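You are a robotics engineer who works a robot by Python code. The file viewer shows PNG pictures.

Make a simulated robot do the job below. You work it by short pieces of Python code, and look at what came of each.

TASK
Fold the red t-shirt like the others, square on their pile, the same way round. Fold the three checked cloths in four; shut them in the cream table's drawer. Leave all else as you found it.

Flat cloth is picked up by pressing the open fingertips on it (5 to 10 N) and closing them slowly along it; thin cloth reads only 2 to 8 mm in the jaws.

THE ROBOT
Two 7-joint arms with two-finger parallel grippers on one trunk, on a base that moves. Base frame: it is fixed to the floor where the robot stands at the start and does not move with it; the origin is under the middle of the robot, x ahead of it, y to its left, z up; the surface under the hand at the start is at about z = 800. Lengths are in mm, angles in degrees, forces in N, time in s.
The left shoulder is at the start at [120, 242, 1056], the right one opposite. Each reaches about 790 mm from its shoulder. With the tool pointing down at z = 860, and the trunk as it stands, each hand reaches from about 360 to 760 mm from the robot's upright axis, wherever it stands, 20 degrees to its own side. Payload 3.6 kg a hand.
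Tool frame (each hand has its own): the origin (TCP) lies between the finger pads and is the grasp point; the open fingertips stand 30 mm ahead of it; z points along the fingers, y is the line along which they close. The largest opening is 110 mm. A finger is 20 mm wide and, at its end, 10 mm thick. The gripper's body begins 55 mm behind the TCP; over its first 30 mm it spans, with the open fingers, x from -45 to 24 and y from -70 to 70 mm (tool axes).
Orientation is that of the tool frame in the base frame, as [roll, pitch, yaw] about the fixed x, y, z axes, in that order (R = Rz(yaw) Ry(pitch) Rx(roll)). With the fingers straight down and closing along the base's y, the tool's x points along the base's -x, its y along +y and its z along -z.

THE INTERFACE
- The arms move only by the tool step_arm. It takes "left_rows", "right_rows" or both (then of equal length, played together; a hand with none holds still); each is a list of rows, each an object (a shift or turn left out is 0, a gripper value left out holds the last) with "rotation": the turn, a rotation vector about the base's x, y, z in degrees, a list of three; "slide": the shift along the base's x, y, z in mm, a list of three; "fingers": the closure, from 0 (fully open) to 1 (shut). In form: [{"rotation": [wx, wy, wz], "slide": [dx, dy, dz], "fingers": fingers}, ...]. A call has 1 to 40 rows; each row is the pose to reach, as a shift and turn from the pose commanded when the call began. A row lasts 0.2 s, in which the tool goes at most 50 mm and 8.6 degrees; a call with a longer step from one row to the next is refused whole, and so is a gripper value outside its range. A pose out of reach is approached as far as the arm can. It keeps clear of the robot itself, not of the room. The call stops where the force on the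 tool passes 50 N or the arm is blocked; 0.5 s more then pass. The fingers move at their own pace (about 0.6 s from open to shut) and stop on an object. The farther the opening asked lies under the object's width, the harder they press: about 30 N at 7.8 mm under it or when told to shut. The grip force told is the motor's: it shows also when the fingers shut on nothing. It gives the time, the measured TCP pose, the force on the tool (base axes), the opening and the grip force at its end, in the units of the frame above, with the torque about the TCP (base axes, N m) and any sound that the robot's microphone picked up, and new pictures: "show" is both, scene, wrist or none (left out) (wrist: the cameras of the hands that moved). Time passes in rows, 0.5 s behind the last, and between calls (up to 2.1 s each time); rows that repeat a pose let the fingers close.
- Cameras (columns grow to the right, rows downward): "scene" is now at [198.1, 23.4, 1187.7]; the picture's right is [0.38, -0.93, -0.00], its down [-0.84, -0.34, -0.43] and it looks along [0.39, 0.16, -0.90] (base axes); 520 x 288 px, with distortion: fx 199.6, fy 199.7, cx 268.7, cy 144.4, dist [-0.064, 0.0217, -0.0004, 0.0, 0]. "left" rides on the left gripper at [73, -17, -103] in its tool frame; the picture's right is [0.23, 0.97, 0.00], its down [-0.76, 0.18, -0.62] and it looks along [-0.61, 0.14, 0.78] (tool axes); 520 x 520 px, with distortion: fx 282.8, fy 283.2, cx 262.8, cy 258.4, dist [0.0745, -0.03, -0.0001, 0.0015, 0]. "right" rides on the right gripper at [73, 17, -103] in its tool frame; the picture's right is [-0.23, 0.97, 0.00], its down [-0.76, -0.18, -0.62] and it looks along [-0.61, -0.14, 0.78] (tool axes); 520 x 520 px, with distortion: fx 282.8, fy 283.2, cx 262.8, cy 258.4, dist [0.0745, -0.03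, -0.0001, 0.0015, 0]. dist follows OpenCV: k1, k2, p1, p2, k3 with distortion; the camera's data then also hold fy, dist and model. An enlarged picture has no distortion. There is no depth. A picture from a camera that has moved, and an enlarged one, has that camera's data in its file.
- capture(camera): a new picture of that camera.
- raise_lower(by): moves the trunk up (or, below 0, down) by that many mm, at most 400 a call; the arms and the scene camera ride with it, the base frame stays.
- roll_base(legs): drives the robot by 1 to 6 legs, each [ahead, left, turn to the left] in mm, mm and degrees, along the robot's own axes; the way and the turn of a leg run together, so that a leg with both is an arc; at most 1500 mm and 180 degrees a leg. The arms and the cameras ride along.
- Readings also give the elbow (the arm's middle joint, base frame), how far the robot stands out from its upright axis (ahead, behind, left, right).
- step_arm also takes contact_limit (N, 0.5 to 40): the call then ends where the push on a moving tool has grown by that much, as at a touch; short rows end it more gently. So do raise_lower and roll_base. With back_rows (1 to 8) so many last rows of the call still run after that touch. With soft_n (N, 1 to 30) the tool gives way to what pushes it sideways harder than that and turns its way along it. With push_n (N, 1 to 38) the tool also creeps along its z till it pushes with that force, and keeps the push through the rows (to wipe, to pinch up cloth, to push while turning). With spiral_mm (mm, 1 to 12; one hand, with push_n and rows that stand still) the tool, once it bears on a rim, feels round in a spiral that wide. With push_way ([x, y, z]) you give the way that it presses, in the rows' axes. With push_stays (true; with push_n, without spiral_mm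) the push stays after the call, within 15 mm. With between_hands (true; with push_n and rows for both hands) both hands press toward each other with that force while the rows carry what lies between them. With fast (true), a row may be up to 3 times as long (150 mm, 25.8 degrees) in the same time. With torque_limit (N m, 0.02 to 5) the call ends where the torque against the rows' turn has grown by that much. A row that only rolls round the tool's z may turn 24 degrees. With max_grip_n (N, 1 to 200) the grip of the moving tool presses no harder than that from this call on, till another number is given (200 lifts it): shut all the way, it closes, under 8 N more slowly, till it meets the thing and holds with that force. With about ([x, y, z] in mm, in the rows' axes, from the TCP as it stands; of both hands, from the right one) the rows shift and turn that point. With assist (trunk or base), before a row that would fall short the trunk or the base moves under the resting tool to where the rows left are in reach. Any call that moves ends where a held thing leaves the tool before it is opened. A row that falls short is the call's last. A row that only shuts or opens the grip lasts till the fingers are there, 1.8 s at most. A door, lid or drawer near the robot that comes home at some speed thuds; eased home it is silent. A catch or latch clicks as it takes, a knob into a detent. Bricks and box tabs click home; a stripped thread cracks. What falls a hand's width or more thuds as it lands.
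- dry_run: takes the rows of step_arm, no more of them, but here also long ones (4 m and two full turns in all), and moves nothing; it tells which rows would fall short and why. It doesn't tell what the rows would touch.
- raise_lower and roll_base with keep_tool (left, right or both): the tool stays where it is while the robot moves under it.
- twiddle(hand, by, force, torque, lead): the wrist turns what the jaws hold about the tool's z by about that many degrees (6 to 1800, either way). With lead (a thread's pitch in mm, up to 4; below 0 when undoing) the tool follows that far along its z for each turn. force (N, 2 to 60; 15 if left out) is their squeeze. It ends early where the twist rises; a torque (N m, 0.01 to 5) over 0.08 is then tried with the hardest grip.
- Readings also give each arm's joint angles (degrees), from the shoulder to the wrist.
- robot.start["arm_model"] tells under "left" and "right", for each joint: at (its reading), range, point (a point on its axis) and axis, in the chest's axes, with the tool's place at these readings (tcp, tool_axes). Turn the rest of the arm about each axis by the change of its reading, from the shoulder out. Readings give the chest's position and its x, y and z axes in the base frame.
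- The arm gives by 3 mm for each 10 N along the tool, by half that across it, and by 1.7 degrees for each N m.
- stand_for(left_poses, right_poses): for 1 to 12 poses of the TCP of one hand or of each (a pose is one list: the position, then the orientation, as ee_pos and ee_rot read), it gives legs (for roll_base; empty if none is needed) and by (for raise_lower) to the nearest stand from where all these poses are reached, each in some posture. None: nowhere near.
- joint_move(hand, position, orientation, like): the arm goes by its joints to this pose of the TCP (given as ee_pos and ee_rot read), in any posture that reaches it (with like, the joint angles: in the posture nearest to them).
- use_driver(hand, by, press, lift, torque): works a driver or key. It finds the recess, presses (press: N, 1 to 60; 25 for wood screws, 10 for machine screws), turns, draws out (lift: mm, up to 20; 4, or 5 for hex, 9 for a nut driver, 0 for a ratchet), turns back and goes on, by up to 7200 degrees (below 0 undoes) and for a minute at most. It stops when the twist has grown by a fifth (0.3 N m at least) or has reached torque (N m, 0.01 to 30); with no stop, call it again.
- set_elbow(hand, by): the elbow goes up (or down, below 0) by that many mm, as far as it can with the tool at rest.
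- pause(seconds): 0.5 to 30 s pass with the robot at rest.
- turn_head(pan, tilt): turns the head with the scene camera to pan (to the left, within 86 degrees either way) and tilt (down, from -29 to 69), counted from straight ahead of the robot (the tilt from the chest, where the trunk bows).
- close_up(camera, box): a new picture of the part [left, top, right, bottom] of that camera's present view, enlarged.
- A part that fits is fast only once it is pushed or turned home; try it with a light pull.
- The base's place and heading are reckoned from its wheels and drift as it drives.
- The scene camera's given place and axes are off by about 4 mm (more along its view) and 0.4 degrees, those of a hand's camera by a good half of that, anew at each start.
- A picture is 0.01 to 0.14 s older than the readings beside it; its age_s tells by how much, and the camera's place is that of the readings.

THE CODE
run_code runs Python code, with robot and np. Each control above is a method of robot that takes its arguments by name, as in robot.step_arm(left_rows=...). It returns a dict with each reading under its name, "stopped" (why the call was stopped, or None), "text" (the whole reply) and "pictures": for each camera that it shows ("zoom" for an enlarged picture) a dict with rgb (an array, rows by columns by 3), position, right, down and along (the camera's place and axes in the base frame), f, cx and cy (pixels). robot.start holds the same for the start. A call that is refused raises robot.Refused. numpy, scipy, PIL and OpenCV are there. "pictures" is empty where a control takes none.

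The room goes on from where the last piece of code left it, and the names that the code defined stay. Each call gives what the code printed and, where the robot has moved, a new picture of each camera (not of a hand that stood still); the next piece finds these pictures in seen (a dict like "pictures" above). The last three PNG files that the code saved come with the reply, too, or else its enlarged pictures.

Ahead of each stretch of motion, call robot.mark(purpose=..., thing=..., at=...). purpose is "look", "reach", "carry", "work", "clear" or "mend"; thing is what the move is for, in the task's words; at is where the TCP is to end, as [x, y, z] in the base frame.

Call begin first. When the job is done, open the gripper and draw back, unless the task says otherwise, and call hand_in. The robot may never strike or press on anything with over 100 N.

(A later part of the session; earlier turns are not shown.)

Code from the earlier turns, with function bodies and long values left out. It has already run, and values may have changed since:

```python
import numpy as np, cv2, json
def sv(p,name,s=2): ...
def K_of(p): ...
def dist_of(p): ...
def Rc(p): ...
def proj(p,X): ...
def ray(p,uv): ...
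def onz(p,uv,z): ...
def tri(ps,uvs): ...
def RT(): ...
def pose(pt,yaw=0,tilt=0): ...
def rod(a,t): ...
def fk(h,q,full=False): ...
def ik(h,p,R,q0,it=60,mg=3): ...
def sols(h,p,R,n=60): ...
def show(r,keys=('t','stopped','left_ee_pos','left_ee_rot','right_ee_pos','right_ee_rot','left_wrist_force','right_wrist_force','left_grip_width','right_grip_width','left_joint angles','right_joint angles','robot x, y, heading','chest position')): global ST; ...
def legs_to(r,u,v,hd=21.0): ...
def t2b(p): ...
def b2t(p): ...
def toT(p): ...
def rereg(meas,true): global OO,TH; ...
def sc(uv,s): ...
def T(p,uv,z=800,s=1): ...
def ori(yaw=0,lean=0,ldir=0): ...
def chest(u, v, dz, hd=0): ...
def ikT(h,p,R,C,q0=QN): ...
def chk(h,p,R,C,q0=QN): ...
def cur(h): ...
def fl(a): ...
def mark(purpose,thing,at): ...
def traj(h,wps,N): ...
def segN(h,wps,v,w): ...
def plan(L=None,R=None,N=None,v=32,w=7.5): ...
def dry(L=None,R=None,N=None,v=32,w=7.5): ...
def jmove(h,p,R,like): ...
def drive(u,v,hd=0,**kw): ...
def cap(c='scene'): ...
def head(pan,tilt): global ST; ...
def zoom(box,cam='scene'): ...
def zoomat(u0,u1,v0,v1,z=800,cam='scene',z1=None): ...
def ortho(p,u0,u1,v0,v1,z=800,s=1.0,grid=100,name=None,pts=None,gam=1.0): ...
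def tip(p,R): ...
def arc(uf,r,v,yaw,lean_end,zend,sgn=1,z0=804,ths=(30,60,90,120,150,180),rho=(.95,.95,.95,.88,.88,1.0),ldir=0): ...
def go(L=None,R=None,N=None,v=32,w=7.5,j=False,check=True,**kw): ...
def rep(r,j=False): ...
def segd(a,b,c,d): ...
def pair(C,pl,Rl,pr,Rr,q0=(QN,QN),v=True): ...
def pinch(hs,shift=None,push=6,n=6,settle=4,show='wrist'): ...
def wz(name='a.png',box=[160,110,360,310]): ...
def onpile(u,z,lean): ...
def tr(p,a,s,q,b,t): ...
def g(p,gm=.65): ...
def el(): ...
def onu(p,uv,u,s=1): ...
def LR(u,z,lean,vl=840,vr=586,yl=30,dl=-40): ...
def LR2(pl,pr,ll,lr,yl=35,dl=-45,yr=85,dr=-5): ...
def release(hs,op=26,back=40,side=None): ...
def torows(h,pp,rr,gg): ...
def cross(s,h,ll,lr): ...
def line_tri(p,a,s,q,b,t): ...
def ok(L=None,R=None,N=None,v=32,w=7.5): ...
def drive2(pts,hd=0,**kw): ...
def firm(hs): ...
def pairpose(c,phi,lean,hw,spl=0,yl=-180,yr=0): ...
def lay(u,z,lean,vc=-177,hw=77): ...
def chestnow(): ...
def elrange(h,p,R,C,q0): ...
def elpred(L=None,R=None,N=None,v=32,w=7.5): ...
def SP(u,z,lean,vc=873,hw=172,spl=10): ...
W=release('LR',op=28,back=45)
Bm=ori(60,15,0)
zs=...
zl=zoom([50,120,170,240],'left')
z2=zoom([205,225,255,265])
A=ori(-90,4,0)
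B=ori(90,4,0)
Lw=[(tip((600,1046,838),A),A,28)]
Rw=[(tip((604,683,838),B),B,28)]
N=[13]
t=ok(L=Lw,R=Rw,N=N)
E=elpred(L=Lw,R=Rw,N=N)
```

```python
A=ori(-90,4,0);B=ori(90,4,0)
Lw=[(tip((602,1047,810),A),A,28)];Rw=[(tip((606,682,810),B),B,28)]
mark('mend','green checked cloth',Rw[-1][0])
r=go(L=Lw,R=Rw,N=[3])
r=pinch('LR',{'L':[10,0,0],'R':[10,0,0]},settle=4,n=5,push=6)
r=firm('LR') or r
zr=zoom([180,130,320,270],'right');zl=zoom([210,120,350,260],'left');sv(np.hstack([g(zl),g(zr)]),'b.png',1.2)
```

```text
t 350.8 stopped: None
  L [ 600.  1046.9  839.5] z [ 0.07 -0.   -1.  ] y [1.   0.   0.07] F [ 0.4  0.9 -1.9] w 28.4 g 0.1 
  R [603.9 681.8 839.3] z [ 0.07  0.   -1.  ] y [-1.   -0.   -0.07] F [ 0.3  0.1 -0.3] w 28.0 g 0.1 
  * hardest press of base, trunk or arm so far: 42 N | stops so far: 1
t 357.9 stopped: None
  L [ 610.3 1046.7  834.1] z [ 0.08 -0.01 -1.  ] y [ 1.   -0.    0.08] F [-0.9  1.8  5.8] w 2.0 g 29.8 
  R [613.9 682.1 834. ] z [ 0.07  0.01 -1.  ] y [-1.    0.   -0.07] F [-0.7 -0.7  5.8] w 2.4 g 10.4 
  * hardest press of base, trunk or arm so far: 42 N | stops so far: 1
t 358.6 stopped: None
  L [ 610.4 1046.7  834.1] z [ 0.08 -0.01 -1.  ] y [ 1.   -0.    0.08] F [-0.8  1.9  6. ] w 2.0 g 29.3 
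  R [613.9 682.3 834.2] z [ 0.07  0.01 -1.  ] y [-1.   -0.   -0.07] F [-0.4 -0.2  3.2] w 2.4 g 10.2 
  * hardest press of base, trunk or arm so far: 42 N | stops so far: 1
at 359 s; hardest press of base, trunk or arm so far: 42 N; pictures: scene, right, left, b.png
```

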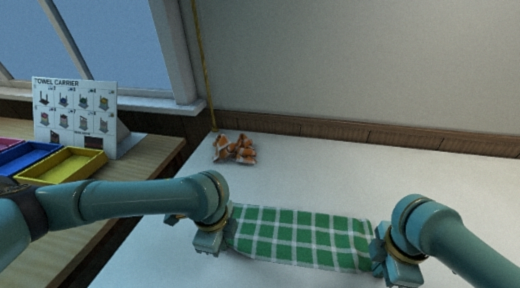

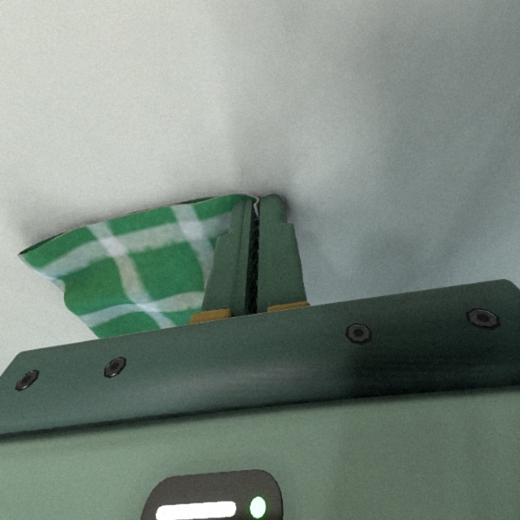

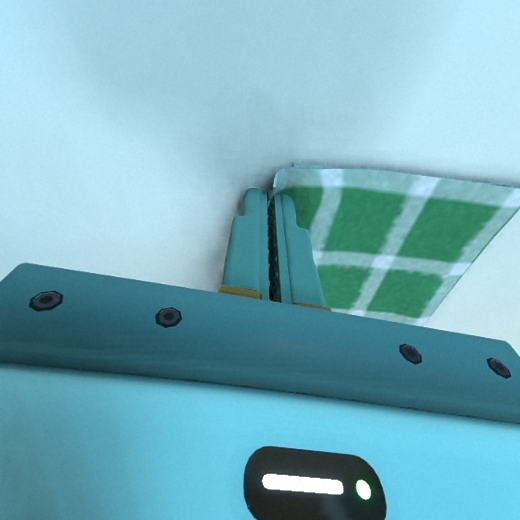

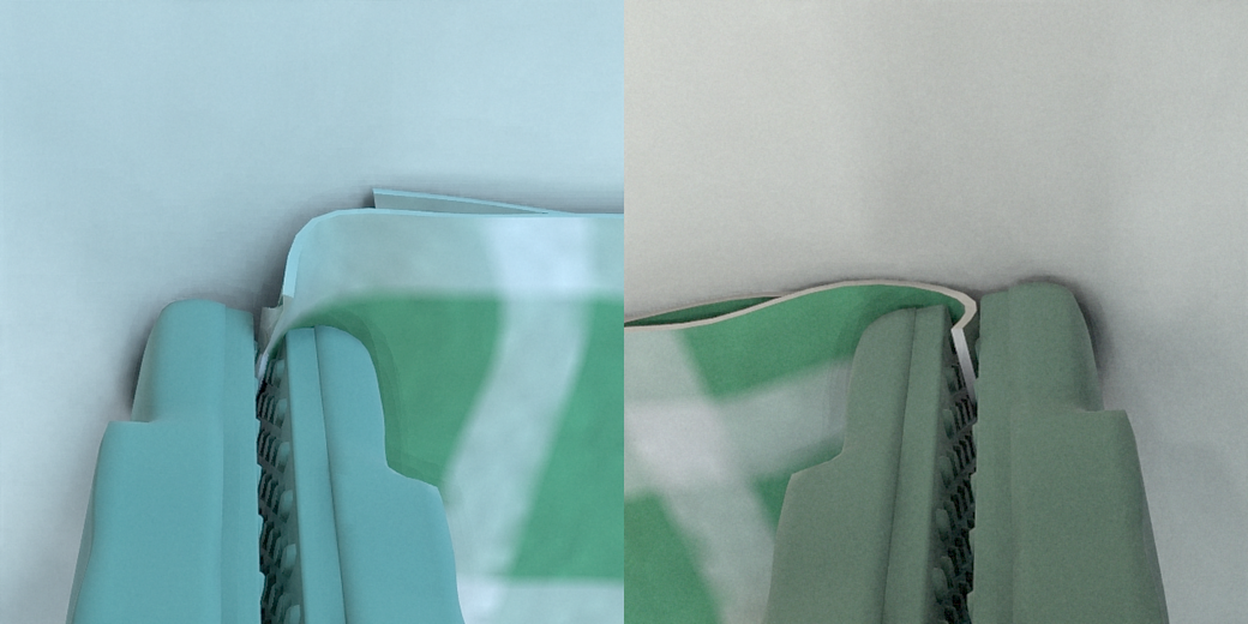

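```python
def SQ(u,z,ln,du=4,vl=1047,vr=681):
    A=ori(-90,ln,0);B=ori(90,ln,0);return (tip([u,vl,z],A),A),(tip([u+du,vr,z],B),B)
W=[SQ(*k) for k in [(622,835,8),(660,885,15),(725,925,22),(780,930,24),(735,900,24),(685,858,22),(645,815,20)]]
Lw=[w[0] for w in W];Rw=[w[1] for w in W];N=[3,3,3,4,4,3,5]
t=ok(L=Lw,R=Rw,N=N);print(t);E=elpred(L=Lw,R=Rw,N=N);print(E)
if t.startswith('every') and E['R'][0][2]>905:
    mark('mend','green checked cloth',Rw[-1][0])
    r=go(L=Lw,R=Rw,N=N,j=True);el()
    pl=cap('left');pr=cap('right');zs=zoomat(540,830,630,1120,802,z1=850)
    a=ortho([pl],590,790,990,1110,z=805,s=3,grid=20,gam=.8);b=ortho([pr],590,790,630,750,z=805,s=3,grid=20,gam=.8);sv(np.hstack([a,b]),'a.png',1.2)
    ortho([zs],560,860,620,1130,z=806,s=2,grid=50,name='b.png',gam=.8)
```

```text
every row is in reach
{'L': ([482, 1323, 1019], [482, 1323, 1019], [69, 48, -78, 128, 81, -107, 22]), 'R': ([420, 460, 916], [420, 460, 916], [41, 36, -43, 126, 82, -131, 12])}
t 364.0 stopped: None
  L [ 634.6 1048.1  840.2] z [ 0.34 -0.   -0.94] y [ 0.94 -0.    0.34] F [ 0.4  1.5 -1.7] w 2.0 g 29.8 [  70   49  -79  128   81 -106   22]
  R [639.  680.7 841.6] z [ 0.34 -0.   -0.94] y [-0.94 -0.   -0.34] F [ 0.3  0.3 -0.1] w 2.4 g 10.2 [  42   36  -44  126   82 -131   12]
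  * hardest press of base, trunk or arm so far: 42 N | stops so far: 1
  base [190. 873.] -1.2 chest [ 259.  871. 1138.]
elbows [ 483. 1324. 1021.] [421. 457. 918.]
at 364 s; hardest press of base, trunk or arm so far: 42 N; pictures: scene, right, left, a.png, b.png
```

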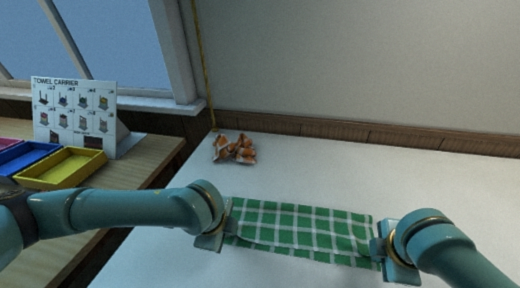

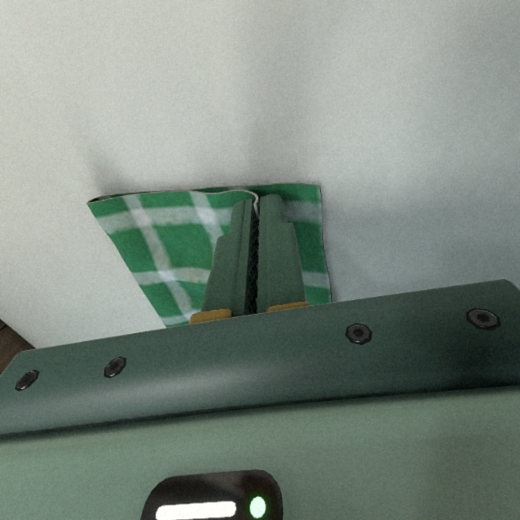

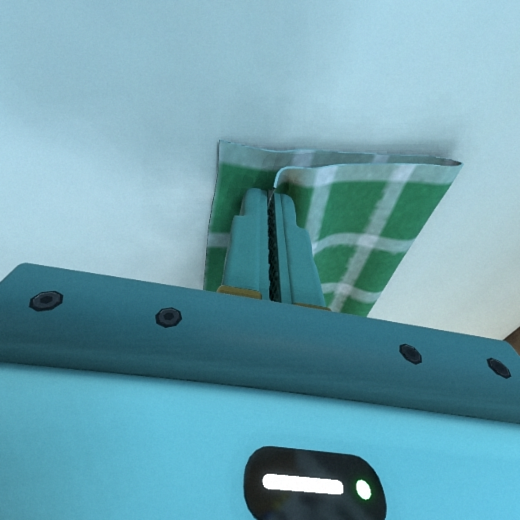

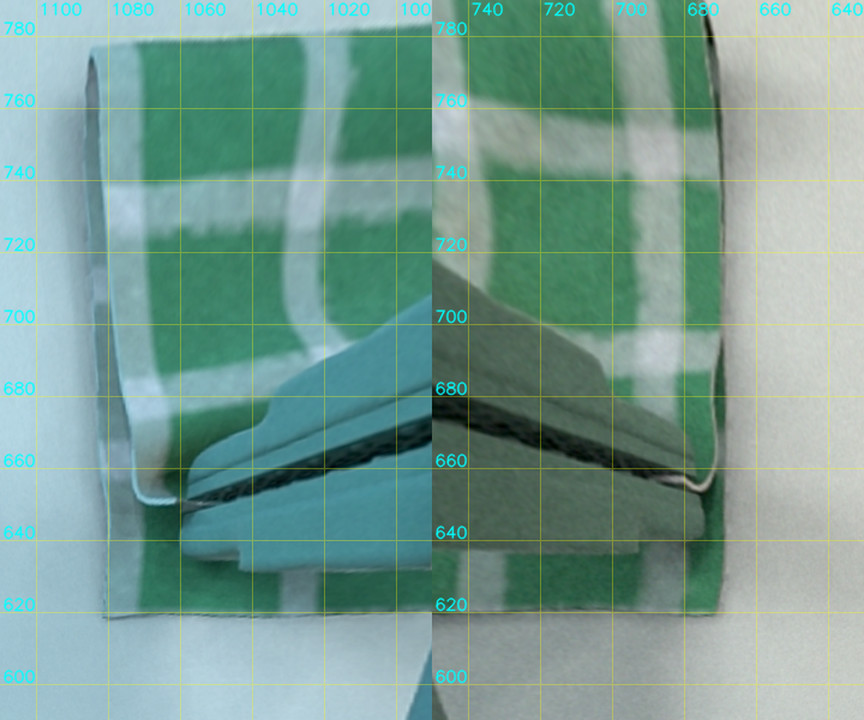

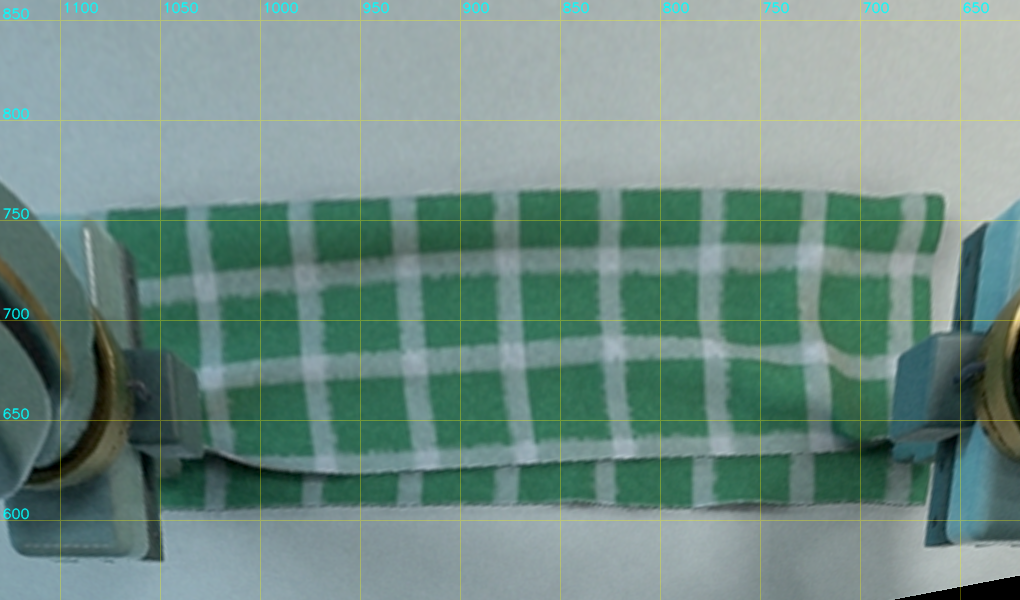

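```python
a,b=SQ(629,813,17,du=-2,vl=1049,vr=680)
print(elpred(L=[a],R=[b],N=[3]))
r=go(L=[a],R=[b],N=[3],j=True);el()
pl=cap('left');pr=cap('right');zs=zoomat(540,830,630,1120,802,z1=850)
a=ortho([pl],590,790,990,1110,z=805,s=3,grid=20,gam=.8);b=ortho([pr],590,790,630,750,z=805,s=3,grid=20,gam=.8);sv(np.hstack([a,b]),'a.png',1.2)
_=ortho([zs],560,860,620,1130,z=806,s=2,grid=50,name='b.png',gam=.8)
```

```text
{'L': ([483, 1325, 1022], [483, 1327, 1024], [71, 49, -80, 129, 84, -108, 23]), 'R': ([420, 455, 919], [419, 450, 922], [42, 38, -45, 128, 87, -134, 17])}
t 365.3 stopped: None
  L [ 620.6 1048.6  841.3] z [ 0.29  0.01 -0.96] y [0.96 0.   0.29] F [ 0.6  1.2 -1.9] w 2.0 g 29.6 [  71   49  -80  129   85 -108   24]
  R [618.1 679.8 841.3] z [ 0.29  0.   -0.96] y [-0.96  0.   -0.29] F [0.4 0.2 0.1] w 2.4 g 10.6 [  42   38  -46  128   88 -133   17]
  * hardest press of base, trunk or arm so far: 42 N | stops so far: 1
  base [190. 873.] -1.2 chest [ 259.  871. 1138.]
elbows [ 484. 1325. 1024.] [420. 449. 924.]
at 365 s; hardest press of base, trunk or arm so far: 42 N; pictures: scene, right, left, a.png, b.png
```

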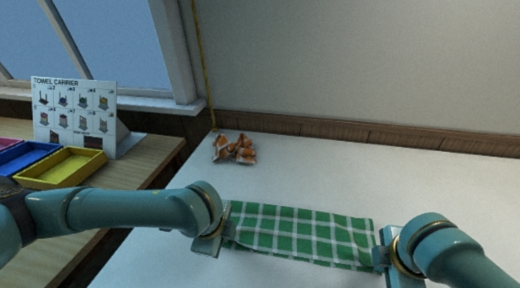

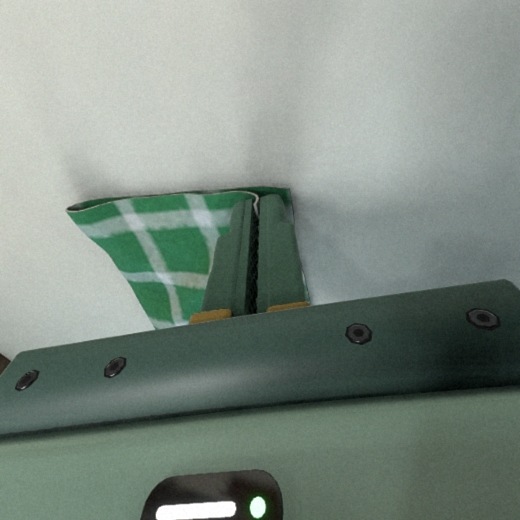

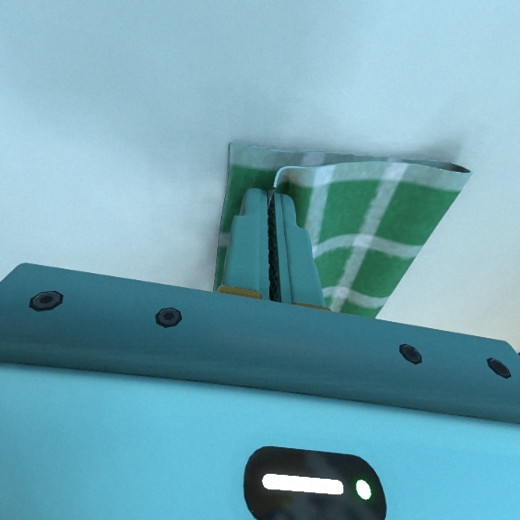

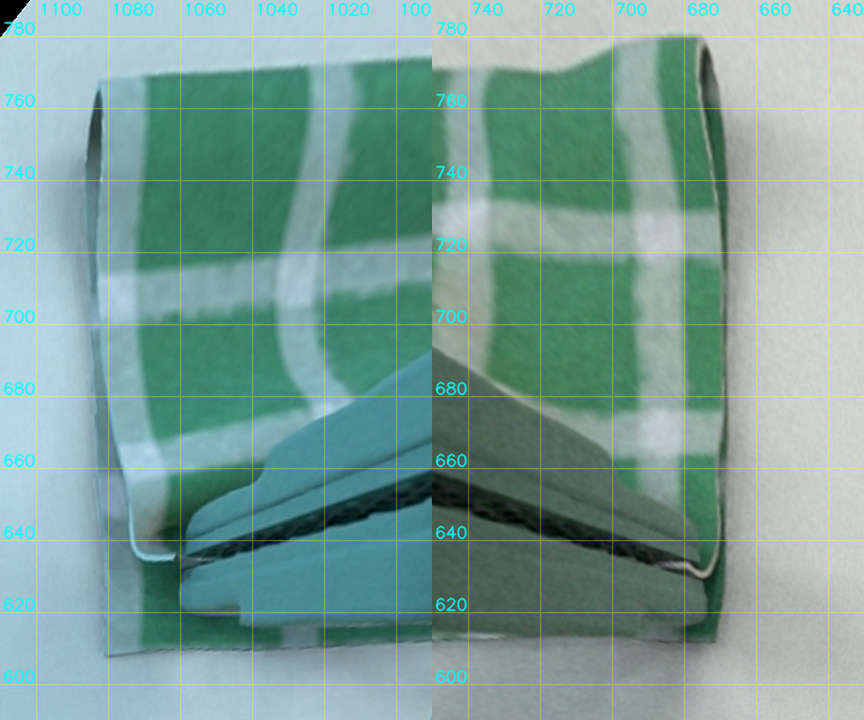

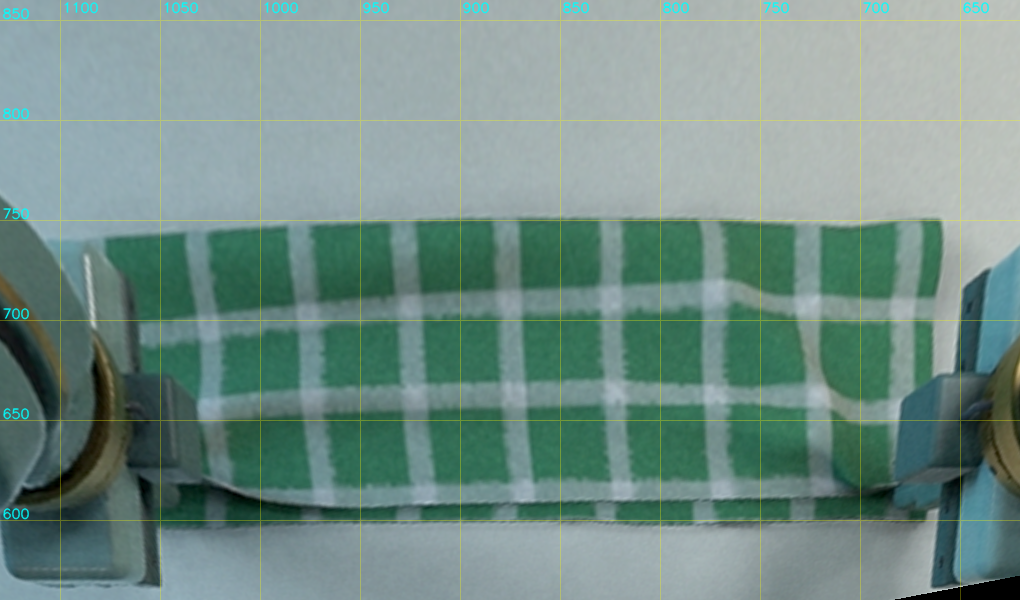

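```python
W=release('LR',op=26,back=45)
W={h:[(w[0]+[-5,0,0],w[1],w[2]) for w in W[h]] for h in W}
A=ori(-90,25,0);B=ori(0,4,-90)
Bm=ori(60,12,0)
Lw=W['L']+[(tip((640,1085,915),A),A,36),(tip((690,1110,950),A),A,38)]
Rw=W['R']+[(tip((630,720,900),Bm),Bm,36),(tip((675,862,885),B),B,40)]
N=[3,3,5,9]
t=ok(L=Lw,R=Rw,N=N);print(t);E=elpred(L=Lw,R=Rw,N=N);print(E)
if t.startswith('every') and E['R'][0][2]>905:
    mark('clear','green checked cloth',Rw[-1][0])
    r=go(L=Lw,R=Rw,N=N,j=True);el()
    ps=cap('scene');zs=zoomat(540,830,630,1120,802,z1=850);_=ortho([zs],560,860,620,1130,z=805,s=2,grid=50,name='a.png',gam=.8)
    sv(g(ps),'b.png',2)
```

```text
every row is in reach
{'L': ([485, 1325, 1024], [467, 1363, 1094], [85, 59, -68, 128, 102, -112, 12]), 'R': ([421, 450, 924], [578, 607, 1068], [88, 8, -79, 88, 121, -128, 122])}
t 370.2 stopped: None
  L [ 677.3 1109.6  977.4] z [ 0.42  0.   -0.91] y [0.91 0.   0.42] F [ 0.6  1.4 -1.9] w 38.0 g 0.0 [  85   59  -68  128  102 -112   13]
  R [675.5 863.9 915.1] z [-0.   -0.07 -1.  ] y [-0.    1.   -0.07] F [ 0.5 -0.1 -0.2] w 39.6 g 0.0 [  89    8  -79   87  122 -128  121]
  * hardest press of base, trunk or arm so far: 42 N | stops so far: 1
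  base [190. 873.] -1.2 chest [ 258.  871. 1138.]
elbows [ 467. 1362. 1093.] [ 579.  607. 1072.]
at 370 s; hardest press of base, trunk or arm so far: 42 N; pictures: scene, right, left, a.png, b.png
```

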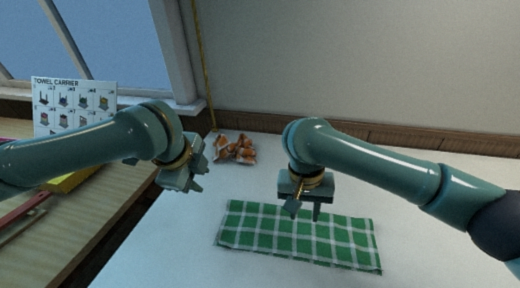

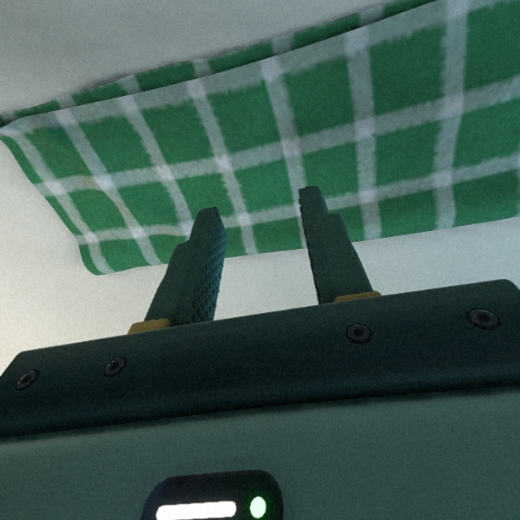

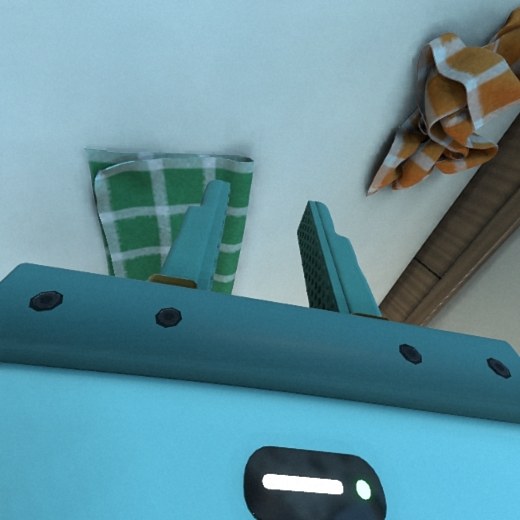

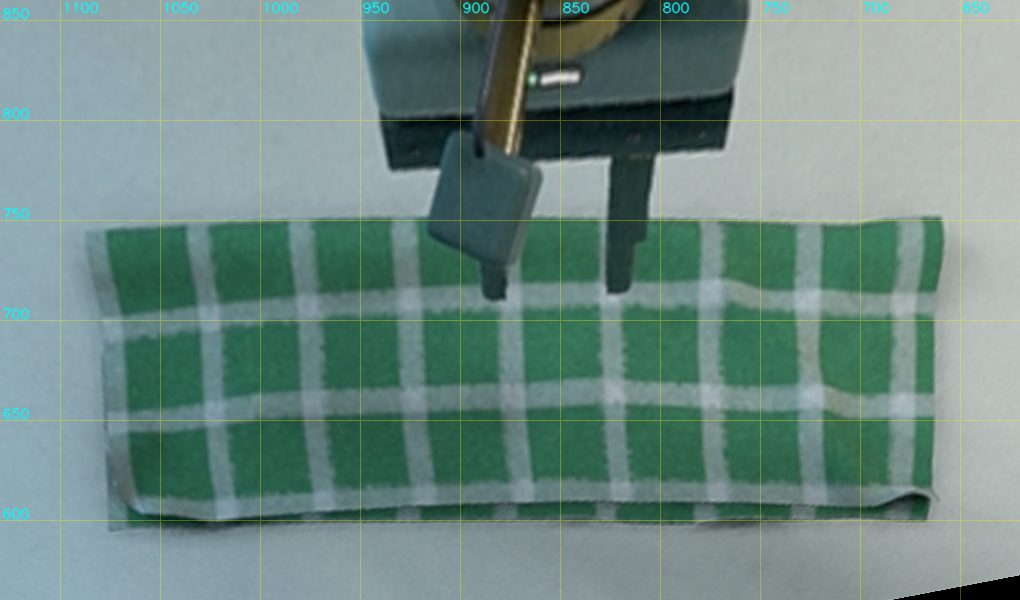

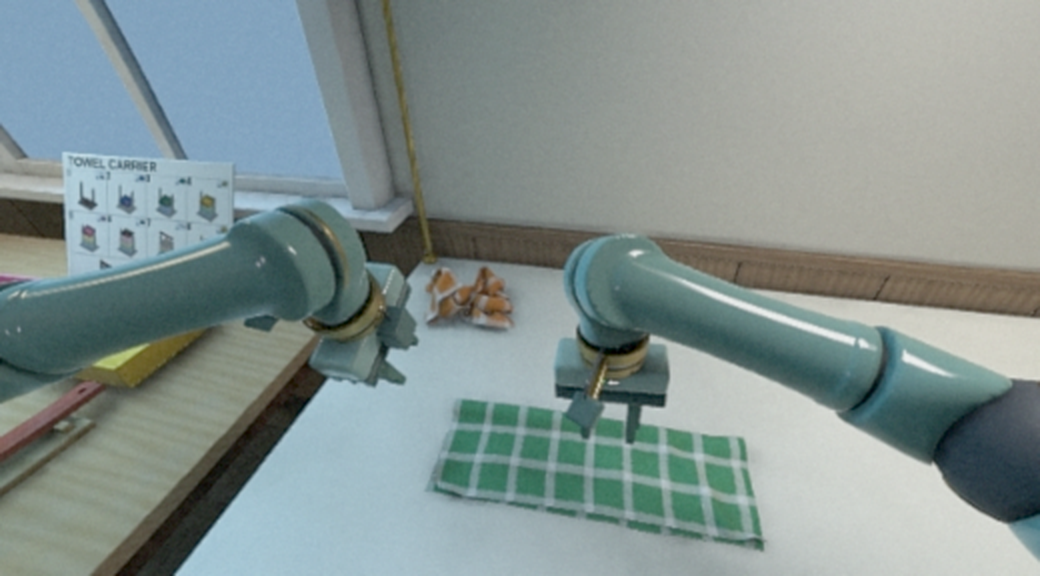

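```python
mark('look','room beside the cream table',cur('L')[0])
p1=head(62,28);sv(g(p1),'a.png',2.2)
```

```text
at 372 s; hardest press of base, trunk or arm so far: 42 N; pictures: scene, a.png
```

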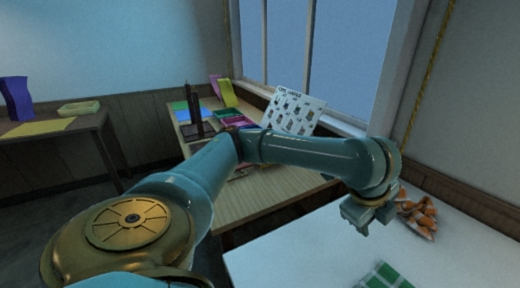

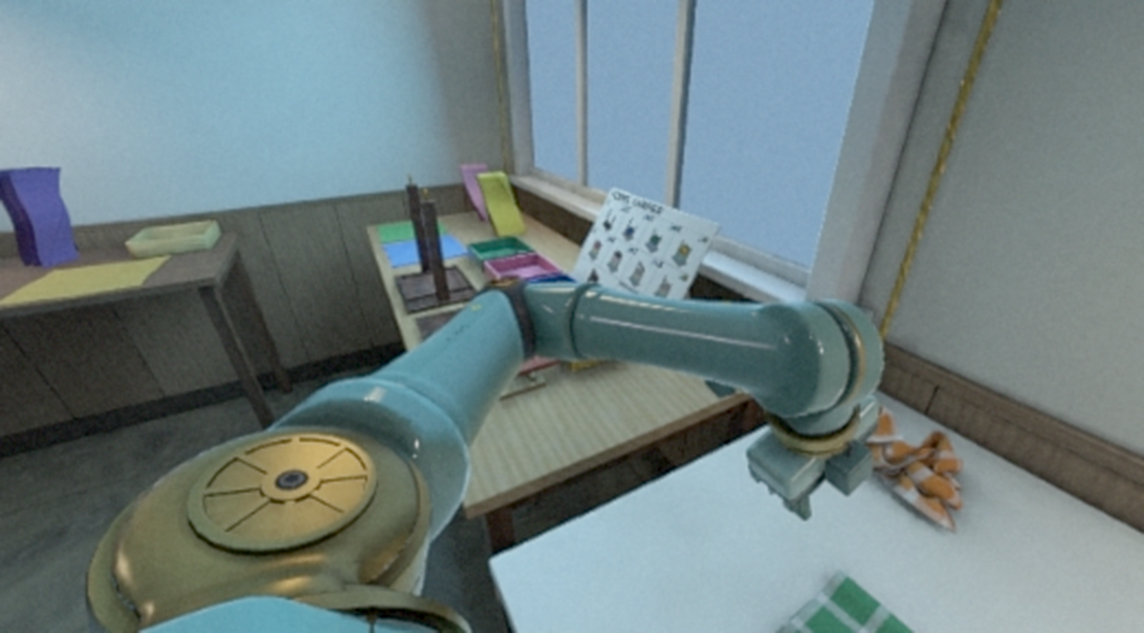

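```python
print(T(p1,[(443,303),(467,508),(490,560)],820,2.2))
post=T(p1,[(443,303)],820,2.2)[0]
if post[1]>1750:
    mark('reach','green checked cloth',cur('R')[0]+[10,202,0])
    drive(200,1075,-0.0);el()
    ps=head(-8,42)
    pr=cap('right');pl=cap('left');sv(g(ps),'a.png',2)
```

```text
[[ 494. 2030.  820.]
 [ 379. 1376.  820.]
 [ 383. 1289.  820.]]
t 373.6 stopped: None
  L [ 682.5 1320.6  978. ] z [ 0.42  0.01 -0.91] y [0.91 0.02 0.42] F [ 1.   1.1 -1.6] w 38.0 g 0.1 [  85   59  -68  128  102 -112   12]
  R [ 685.5 1074.9  915.1] z [-0.   -0.07 -1.  ] y [-0.02  1.   -0.07] F [ 0.6 -0.5  0.1] w 39.6 g 0.1 [  89    8  -80   87  122 -128  121]
  * hardest press of base, trunk or arm so far: 42 N | stops so far: 1
  base [ 198. 1072.] 0.0 chest [ 268. 1074. 1138.]
elbows [ 467. 1570. 1093.] [ 594.  817. 1072.]
at 375 s; hardest press of base, trunk or arm so far: 42 N; pictures: scene, right, left, a.png
```

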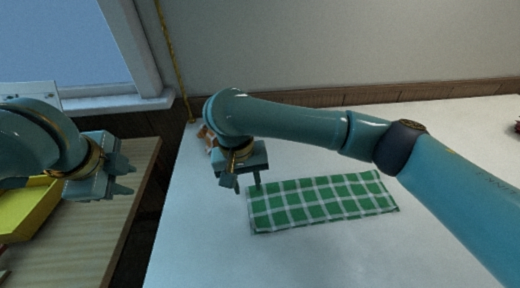

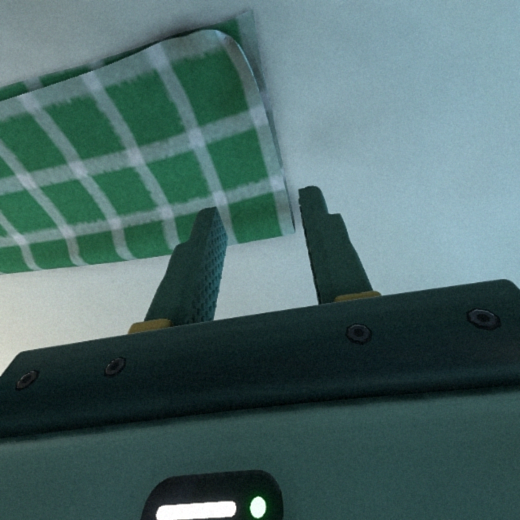

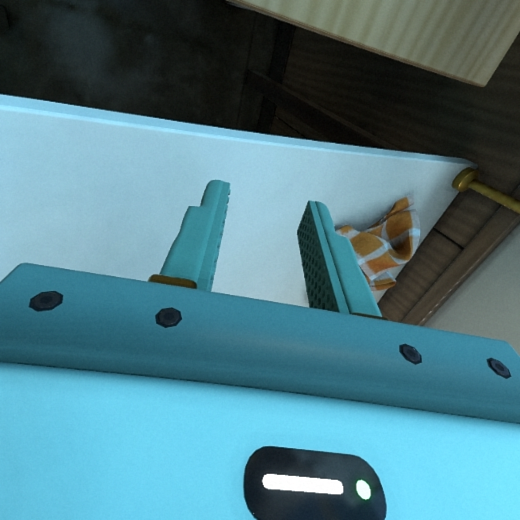

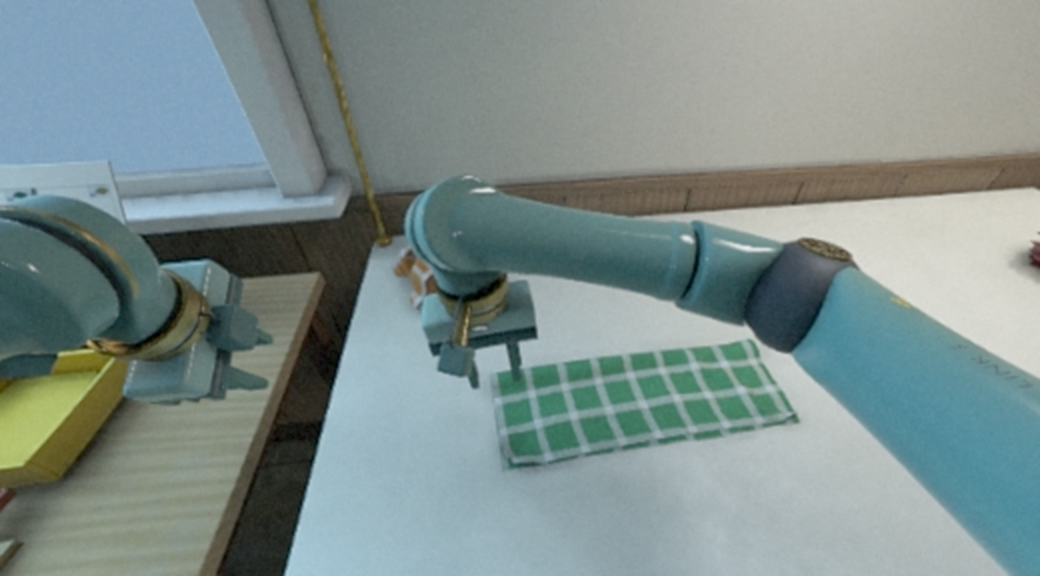

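```python
zs=zoomat(560,800,630,1120,802,z1=830);a=ortho([zs],560,800,620,1130,z=805,s=2,grid=50,name='a.png',gam=.8)
_=ortho([pr],570,790,980,1130,z=804,s=4,grid=20,name='b.png',gam=.7)
B0=ori(0,4,-90);B1=ori(0,5,90);B2=ori(0,16,90)
Rw=[(tip((683,1065,811),B0),B0,40),(tip((683,1030,890),B0),B0),(tip((683,880,1000),B1),B1),(tip((683,680,818),B2),B2)]
print(ok(R=Rw));print(elpred(R=Rw))
```

```text
every row is in reach
{'R': ([577, 811, 1017], [400, 558, 1034], [51, 65, -42, 91, 119, -104, 50])}
at 375 s; hardest press of base, trunk or arm so far: 42 N; pictures: scene, a.png, b.png
```

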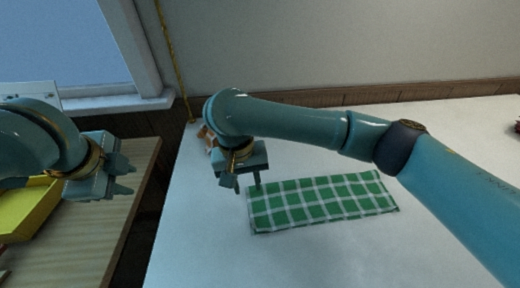

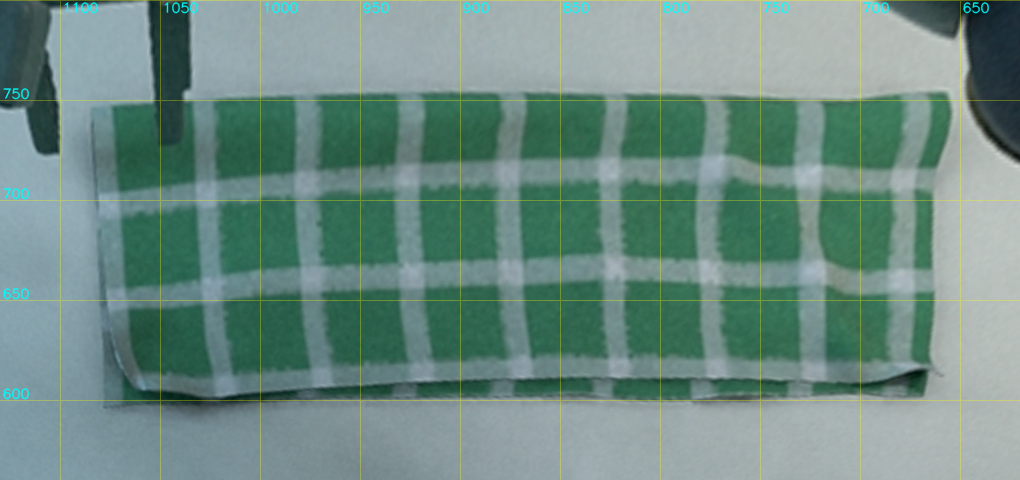

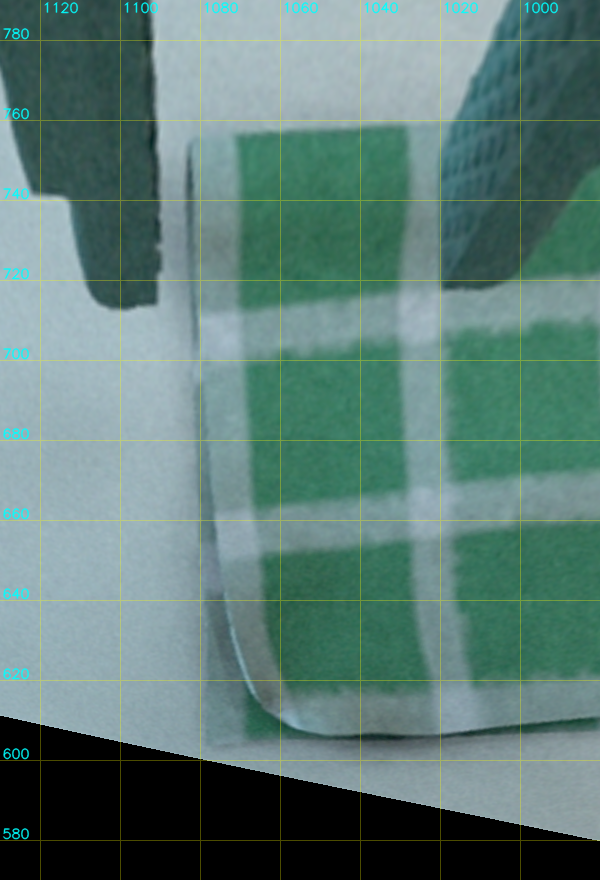

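```python
B0=ori(0,4,-90)
Rw=[(tip((680,1068,811),B0),B0,38)]
mark('reach','green checked cloth',Rw[0][0])
r=go(R=Rw,N=[5])
r=pinch('R',{'R':[0,-14,0]},settle=4,n=6,push=6)
r=firm('R') or r
el();zr=zoom([170,100,350,280],'right');sv(g(zr),'b.png',1.4)
```

```text
t 377.0 stopped: None
  L [ 682.5 1321.9  977.6] z [ 0.42  0.01 -0.91] y [0.91 0.02 0.42] F [ 0.6  1.1 -2. ] w 38.0 g 0.0 
  R [ 679.9 1070.   841.1] z [ 0.   -0.07 -1.  ] y [ 0.    1.   -0.07] F [ 0.4 -0.2  0.3] w 37.6 g 0.1 
  * hardest press of base, trunk or arm so far: 42 N | stops so far: 1
t 384.6 stopped: None
  L [ 682.1 1321.9  977.7] z [ 0.42  0.01 -0.91] y [0.91 0.02 0.42] F [ 0.7  1.6 -1.8] w 38.0 g 0.2 
  R [ 679.9 1056.2  835.5] z [ 0.01 -0.07 -1.  ] y [ 0.    1.   -0.07] F [-0.7  0.9  6.2] w 8.4 g 9.7 
  * hardest press of base, trunk or arm so far: 42 N | stops so far: 1
t 385.9 stopped: None
  L [ 682.  1321.8  977.8] z [ 0.42  0.01 -0.91] y [0.91 0.02 0.42] F [ 0.5  1.5 -1.7] w 38.0 g 0.0 
  R [ 680.1 1055.6  838.6] z [-0.   -0.07 -1.  ] y [ 0.    1.   -0.07] F [-1.1 -0.8  7.7] w 2.4 g 30.3 
  * hardest press of base, trunk or arm so far: 42 N | stops so far: 1
elbows [ 467. 1569. 1093.] [ 575.  799. 1016.]
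at 386 s; hardest press of base, trunk or arm so far: 42 N; pictures: scene, right, b.png
```

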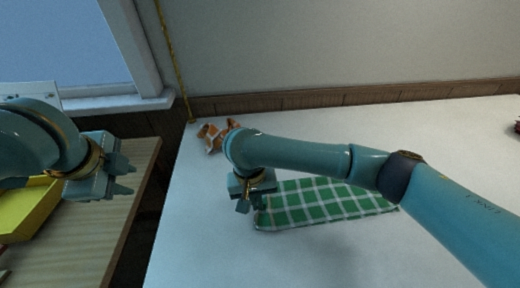

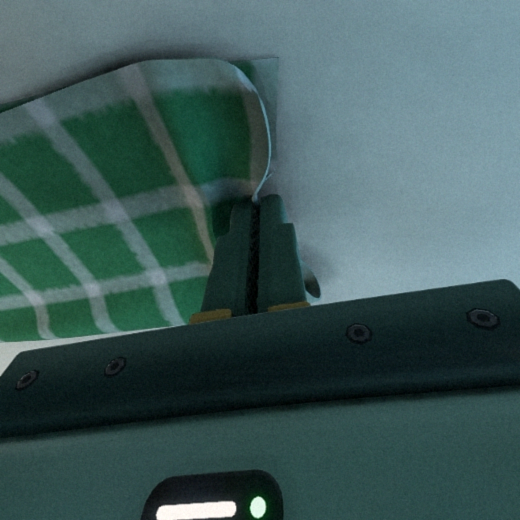

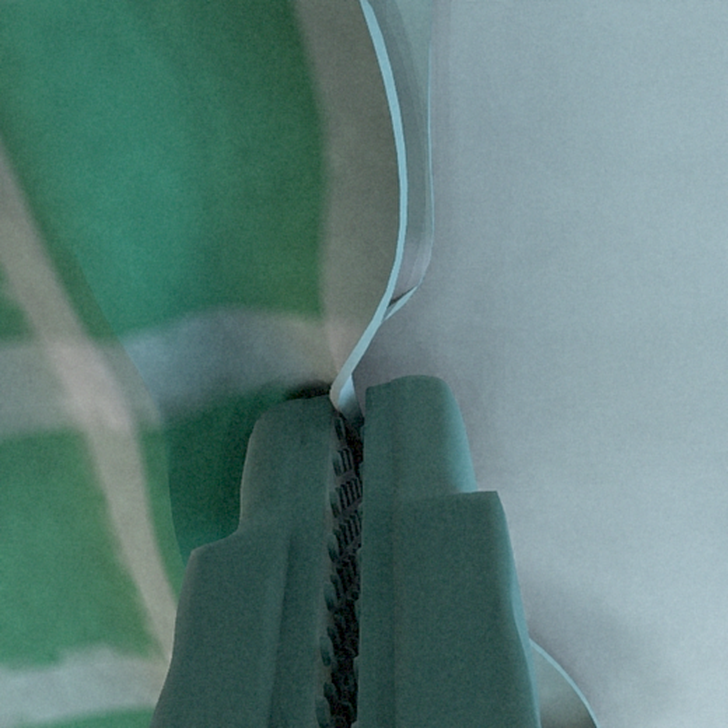

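```python
Rw=[(tip((680,1020,855),B0),B0)]
mark('work','green checked cloth',Rw[0][0])
r=go(R=Rw,N=[4])
zr=zoom([150,40,390,280],'right');sv(g(zr),'b.png',1.4)
zs=zoomat(580,780,960,1110,802,z1=870);sv(g(zs),'a.png',1.6)
```

```text
t 387.2 stopped: None
  L [ 682.5 1321.9  977.5] z [ 0.42  0.01 -0.91] y [0.91 0.02 0.42] F [ 0.3  1.5 -1.9] w 38.0 g 0.2 
  R [ 679.7 1021.3  881. ] z [-0.   -0.07 -1.  ] y [ 0.    1.   -0.07] F [0.2 0.1 0. ] w 2.4 g 29.9 
  * hardest press of base, trunk or arm so far: 42 N | stops so far: 1
at 388 s; hardest press of base, trunk or arm so far: 42 N; pictures: scene, right, b.png, a.png
```

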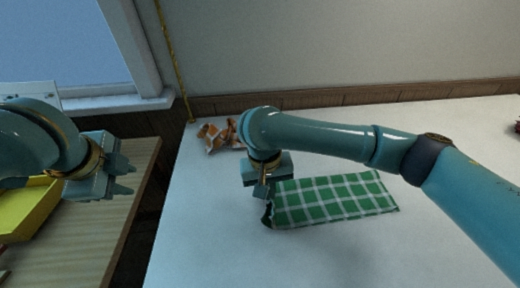

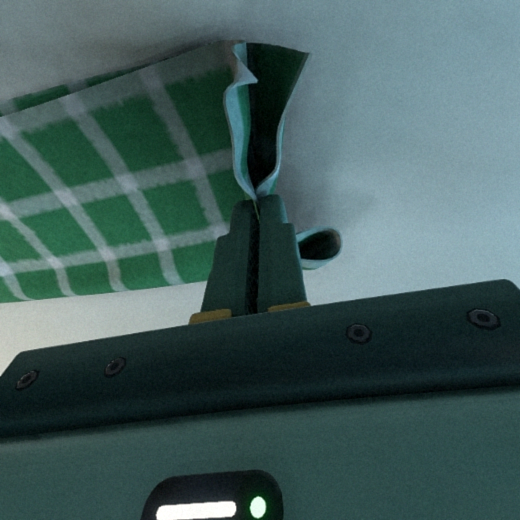

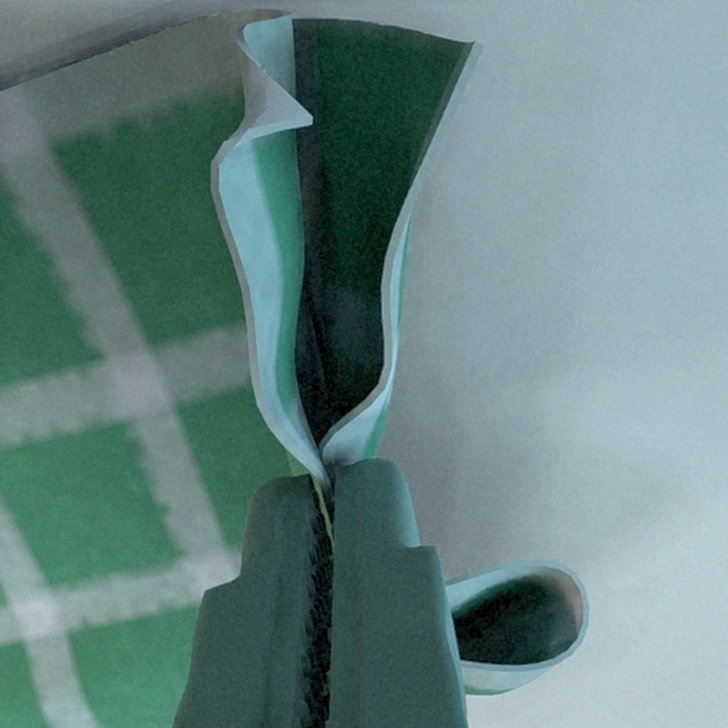

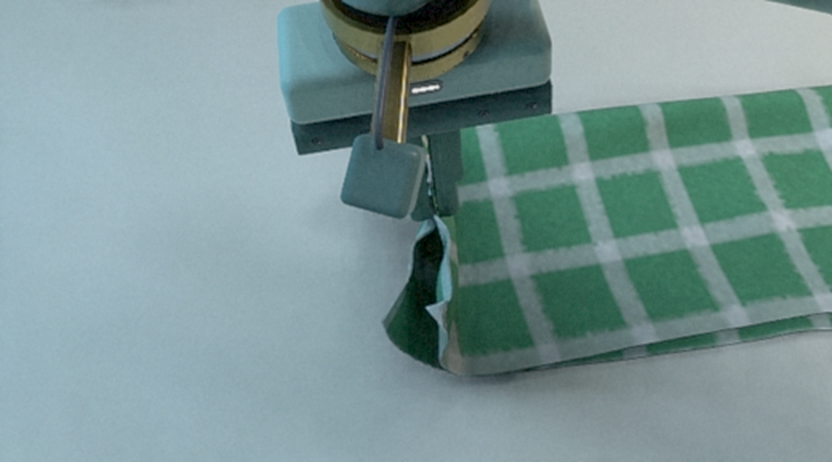

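```python
B1=ori(0,8,90);B2=ori(0,22,90)
Rw=[(tip((681,945,930),B0),B0),(tip((683,868,985),B1),B1),(tip((684,790,935),B2),B2),(tip((685,715,868),B2),B2)]
N=[4,4,4,5];print(ok(R=Rw,N=N),elpred(R=Rw,N=N))
mark('work','green checked cloth',Rw[-1][0])
r=go(R=Rw,N=N);el()
pr=cap('right');zr=zoom([130,20,410,300],'right');sv(g(zr),'b.png',1.4)
zs=zoomat(580,780,640,910,802,z1=880);sv(g(zs),'a.png',1.6)
```

```text
every row is in reach {'R': ([407, 555, 1051], [407, 555, 1051], [58, 66, -45, 95, 129, -106, 55])}
t 391.6 stopped: None
  L [ 682.5 1321.7  977.6] z [ 0.42  0.01 -0.91] y [0.91 0.02 0.42] F [ 0.5  1.4 -1.6] w 38.0 g 0.1 
  R [685.2 703.8 896.3] z [ 0.01  0.37 -0.93] y [-0.    0.93  0.37] F [0.5 0.1 0. ] w 2.4 g 29.6 
  * hardest press of base, trunk or arm so far: 42 N | stops so far: 1
elbows [ 467. 1569. 1093.] [ 406.  555. 1053.]
at 392 s; hardest press of base, trunk or arm so far: 42 N; pictures: scene, right, b.png, a.png
```

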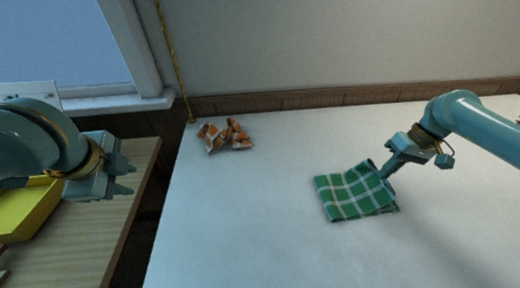

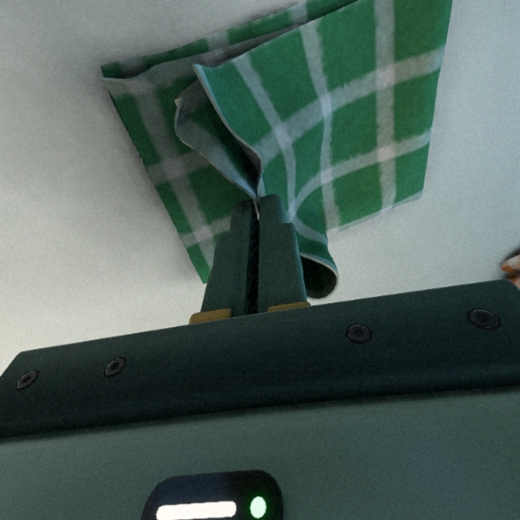

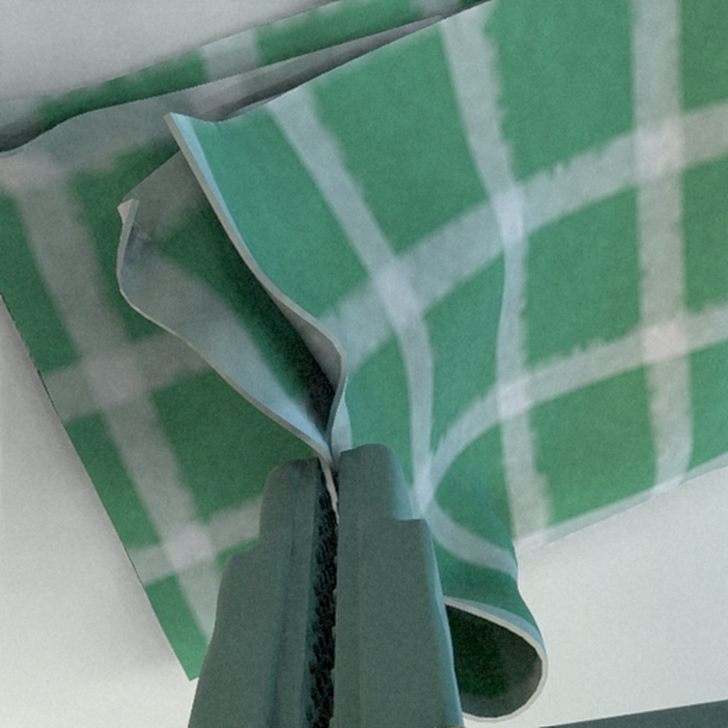

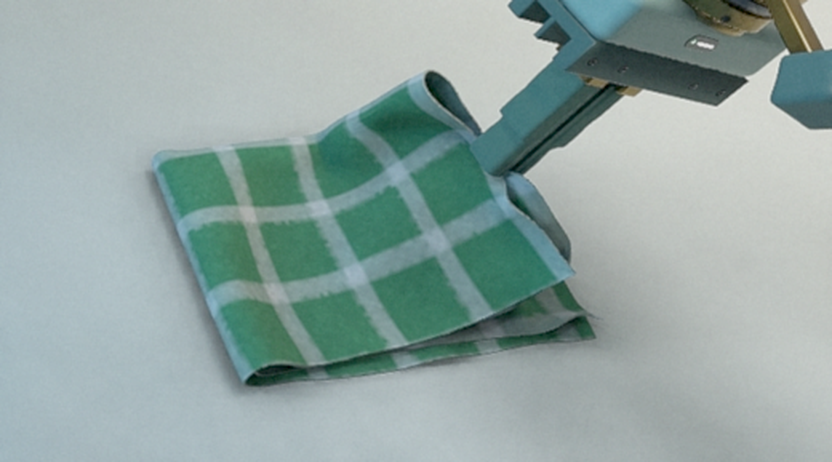

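```python
print(T(pr,[(101,66),(150,175),(205,283)],805),T(pr,[(440,70),(424,192)],812))
print(tr(zs,(574,270),1.6,zr,(168,115),1.4))
print(T(zs,[(595,338),(245,385),(153,160)],805,1.6))
```

```text
[[610. 669. 805.]
 [666. 667. 805.]
 [763. 667. 805.]] [[666. 882. 812.]
 [763. 885. 812.]]
(array([614.1, 703.1, 863.4]), np.float64(4.1))
[[601. 669. 805.]
 [603. 868. 805.]
 [754. 871. 805.]]
at 392 s; hardest press of base, trunk or arm so far: 42 N; pictures: none, as the robot has not moved
```

```python
B2=ori(0,26,90)
Rw=[(tip((686,680,850),B2),B2),(tip((686,668,820),B2),B2)]
mark('work','green checked cloth',Rw[-1][0])
r=go(R=Rw,N=[3,3]);el()
pr=cap('right');zr=zoom([110,0,410,300],'right');sv(g(zr),'b.png',1.4)
zs=zoomat(580,780,640,910,802,z1=850);sv(g(zs),'a.png',1.6)
_=ortho([pr],580,790,630,910,z=808,s=3,grid=20,name='c.png',gam=.7)
```

```text
t 393.6 stopped: None
  L [ 682.5 1321.7  977.7] z [ 0.42  0.01 -0.91] y [0.91 0.02 0.42] F [ 0.5  1.5 -1.8] w 38.0 g 0.0 
  R [685.6 655.4 847.1] z [ 0.    0.44 -0.9 ] y [0.   0.9  0.44] F [0.8 0.5 0.7] w 2.4 g 29.8 
  * hardest press of base, trunk or arm so far: 42 N | stops so far: 1
elbows [ 467. 1569. 1093.] [ 396.  555. 1040.]
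at 394 s; hardest press of base, trunk or arm so far: 42 N; pictures: scene, right, b.png, a.png, c.png
```

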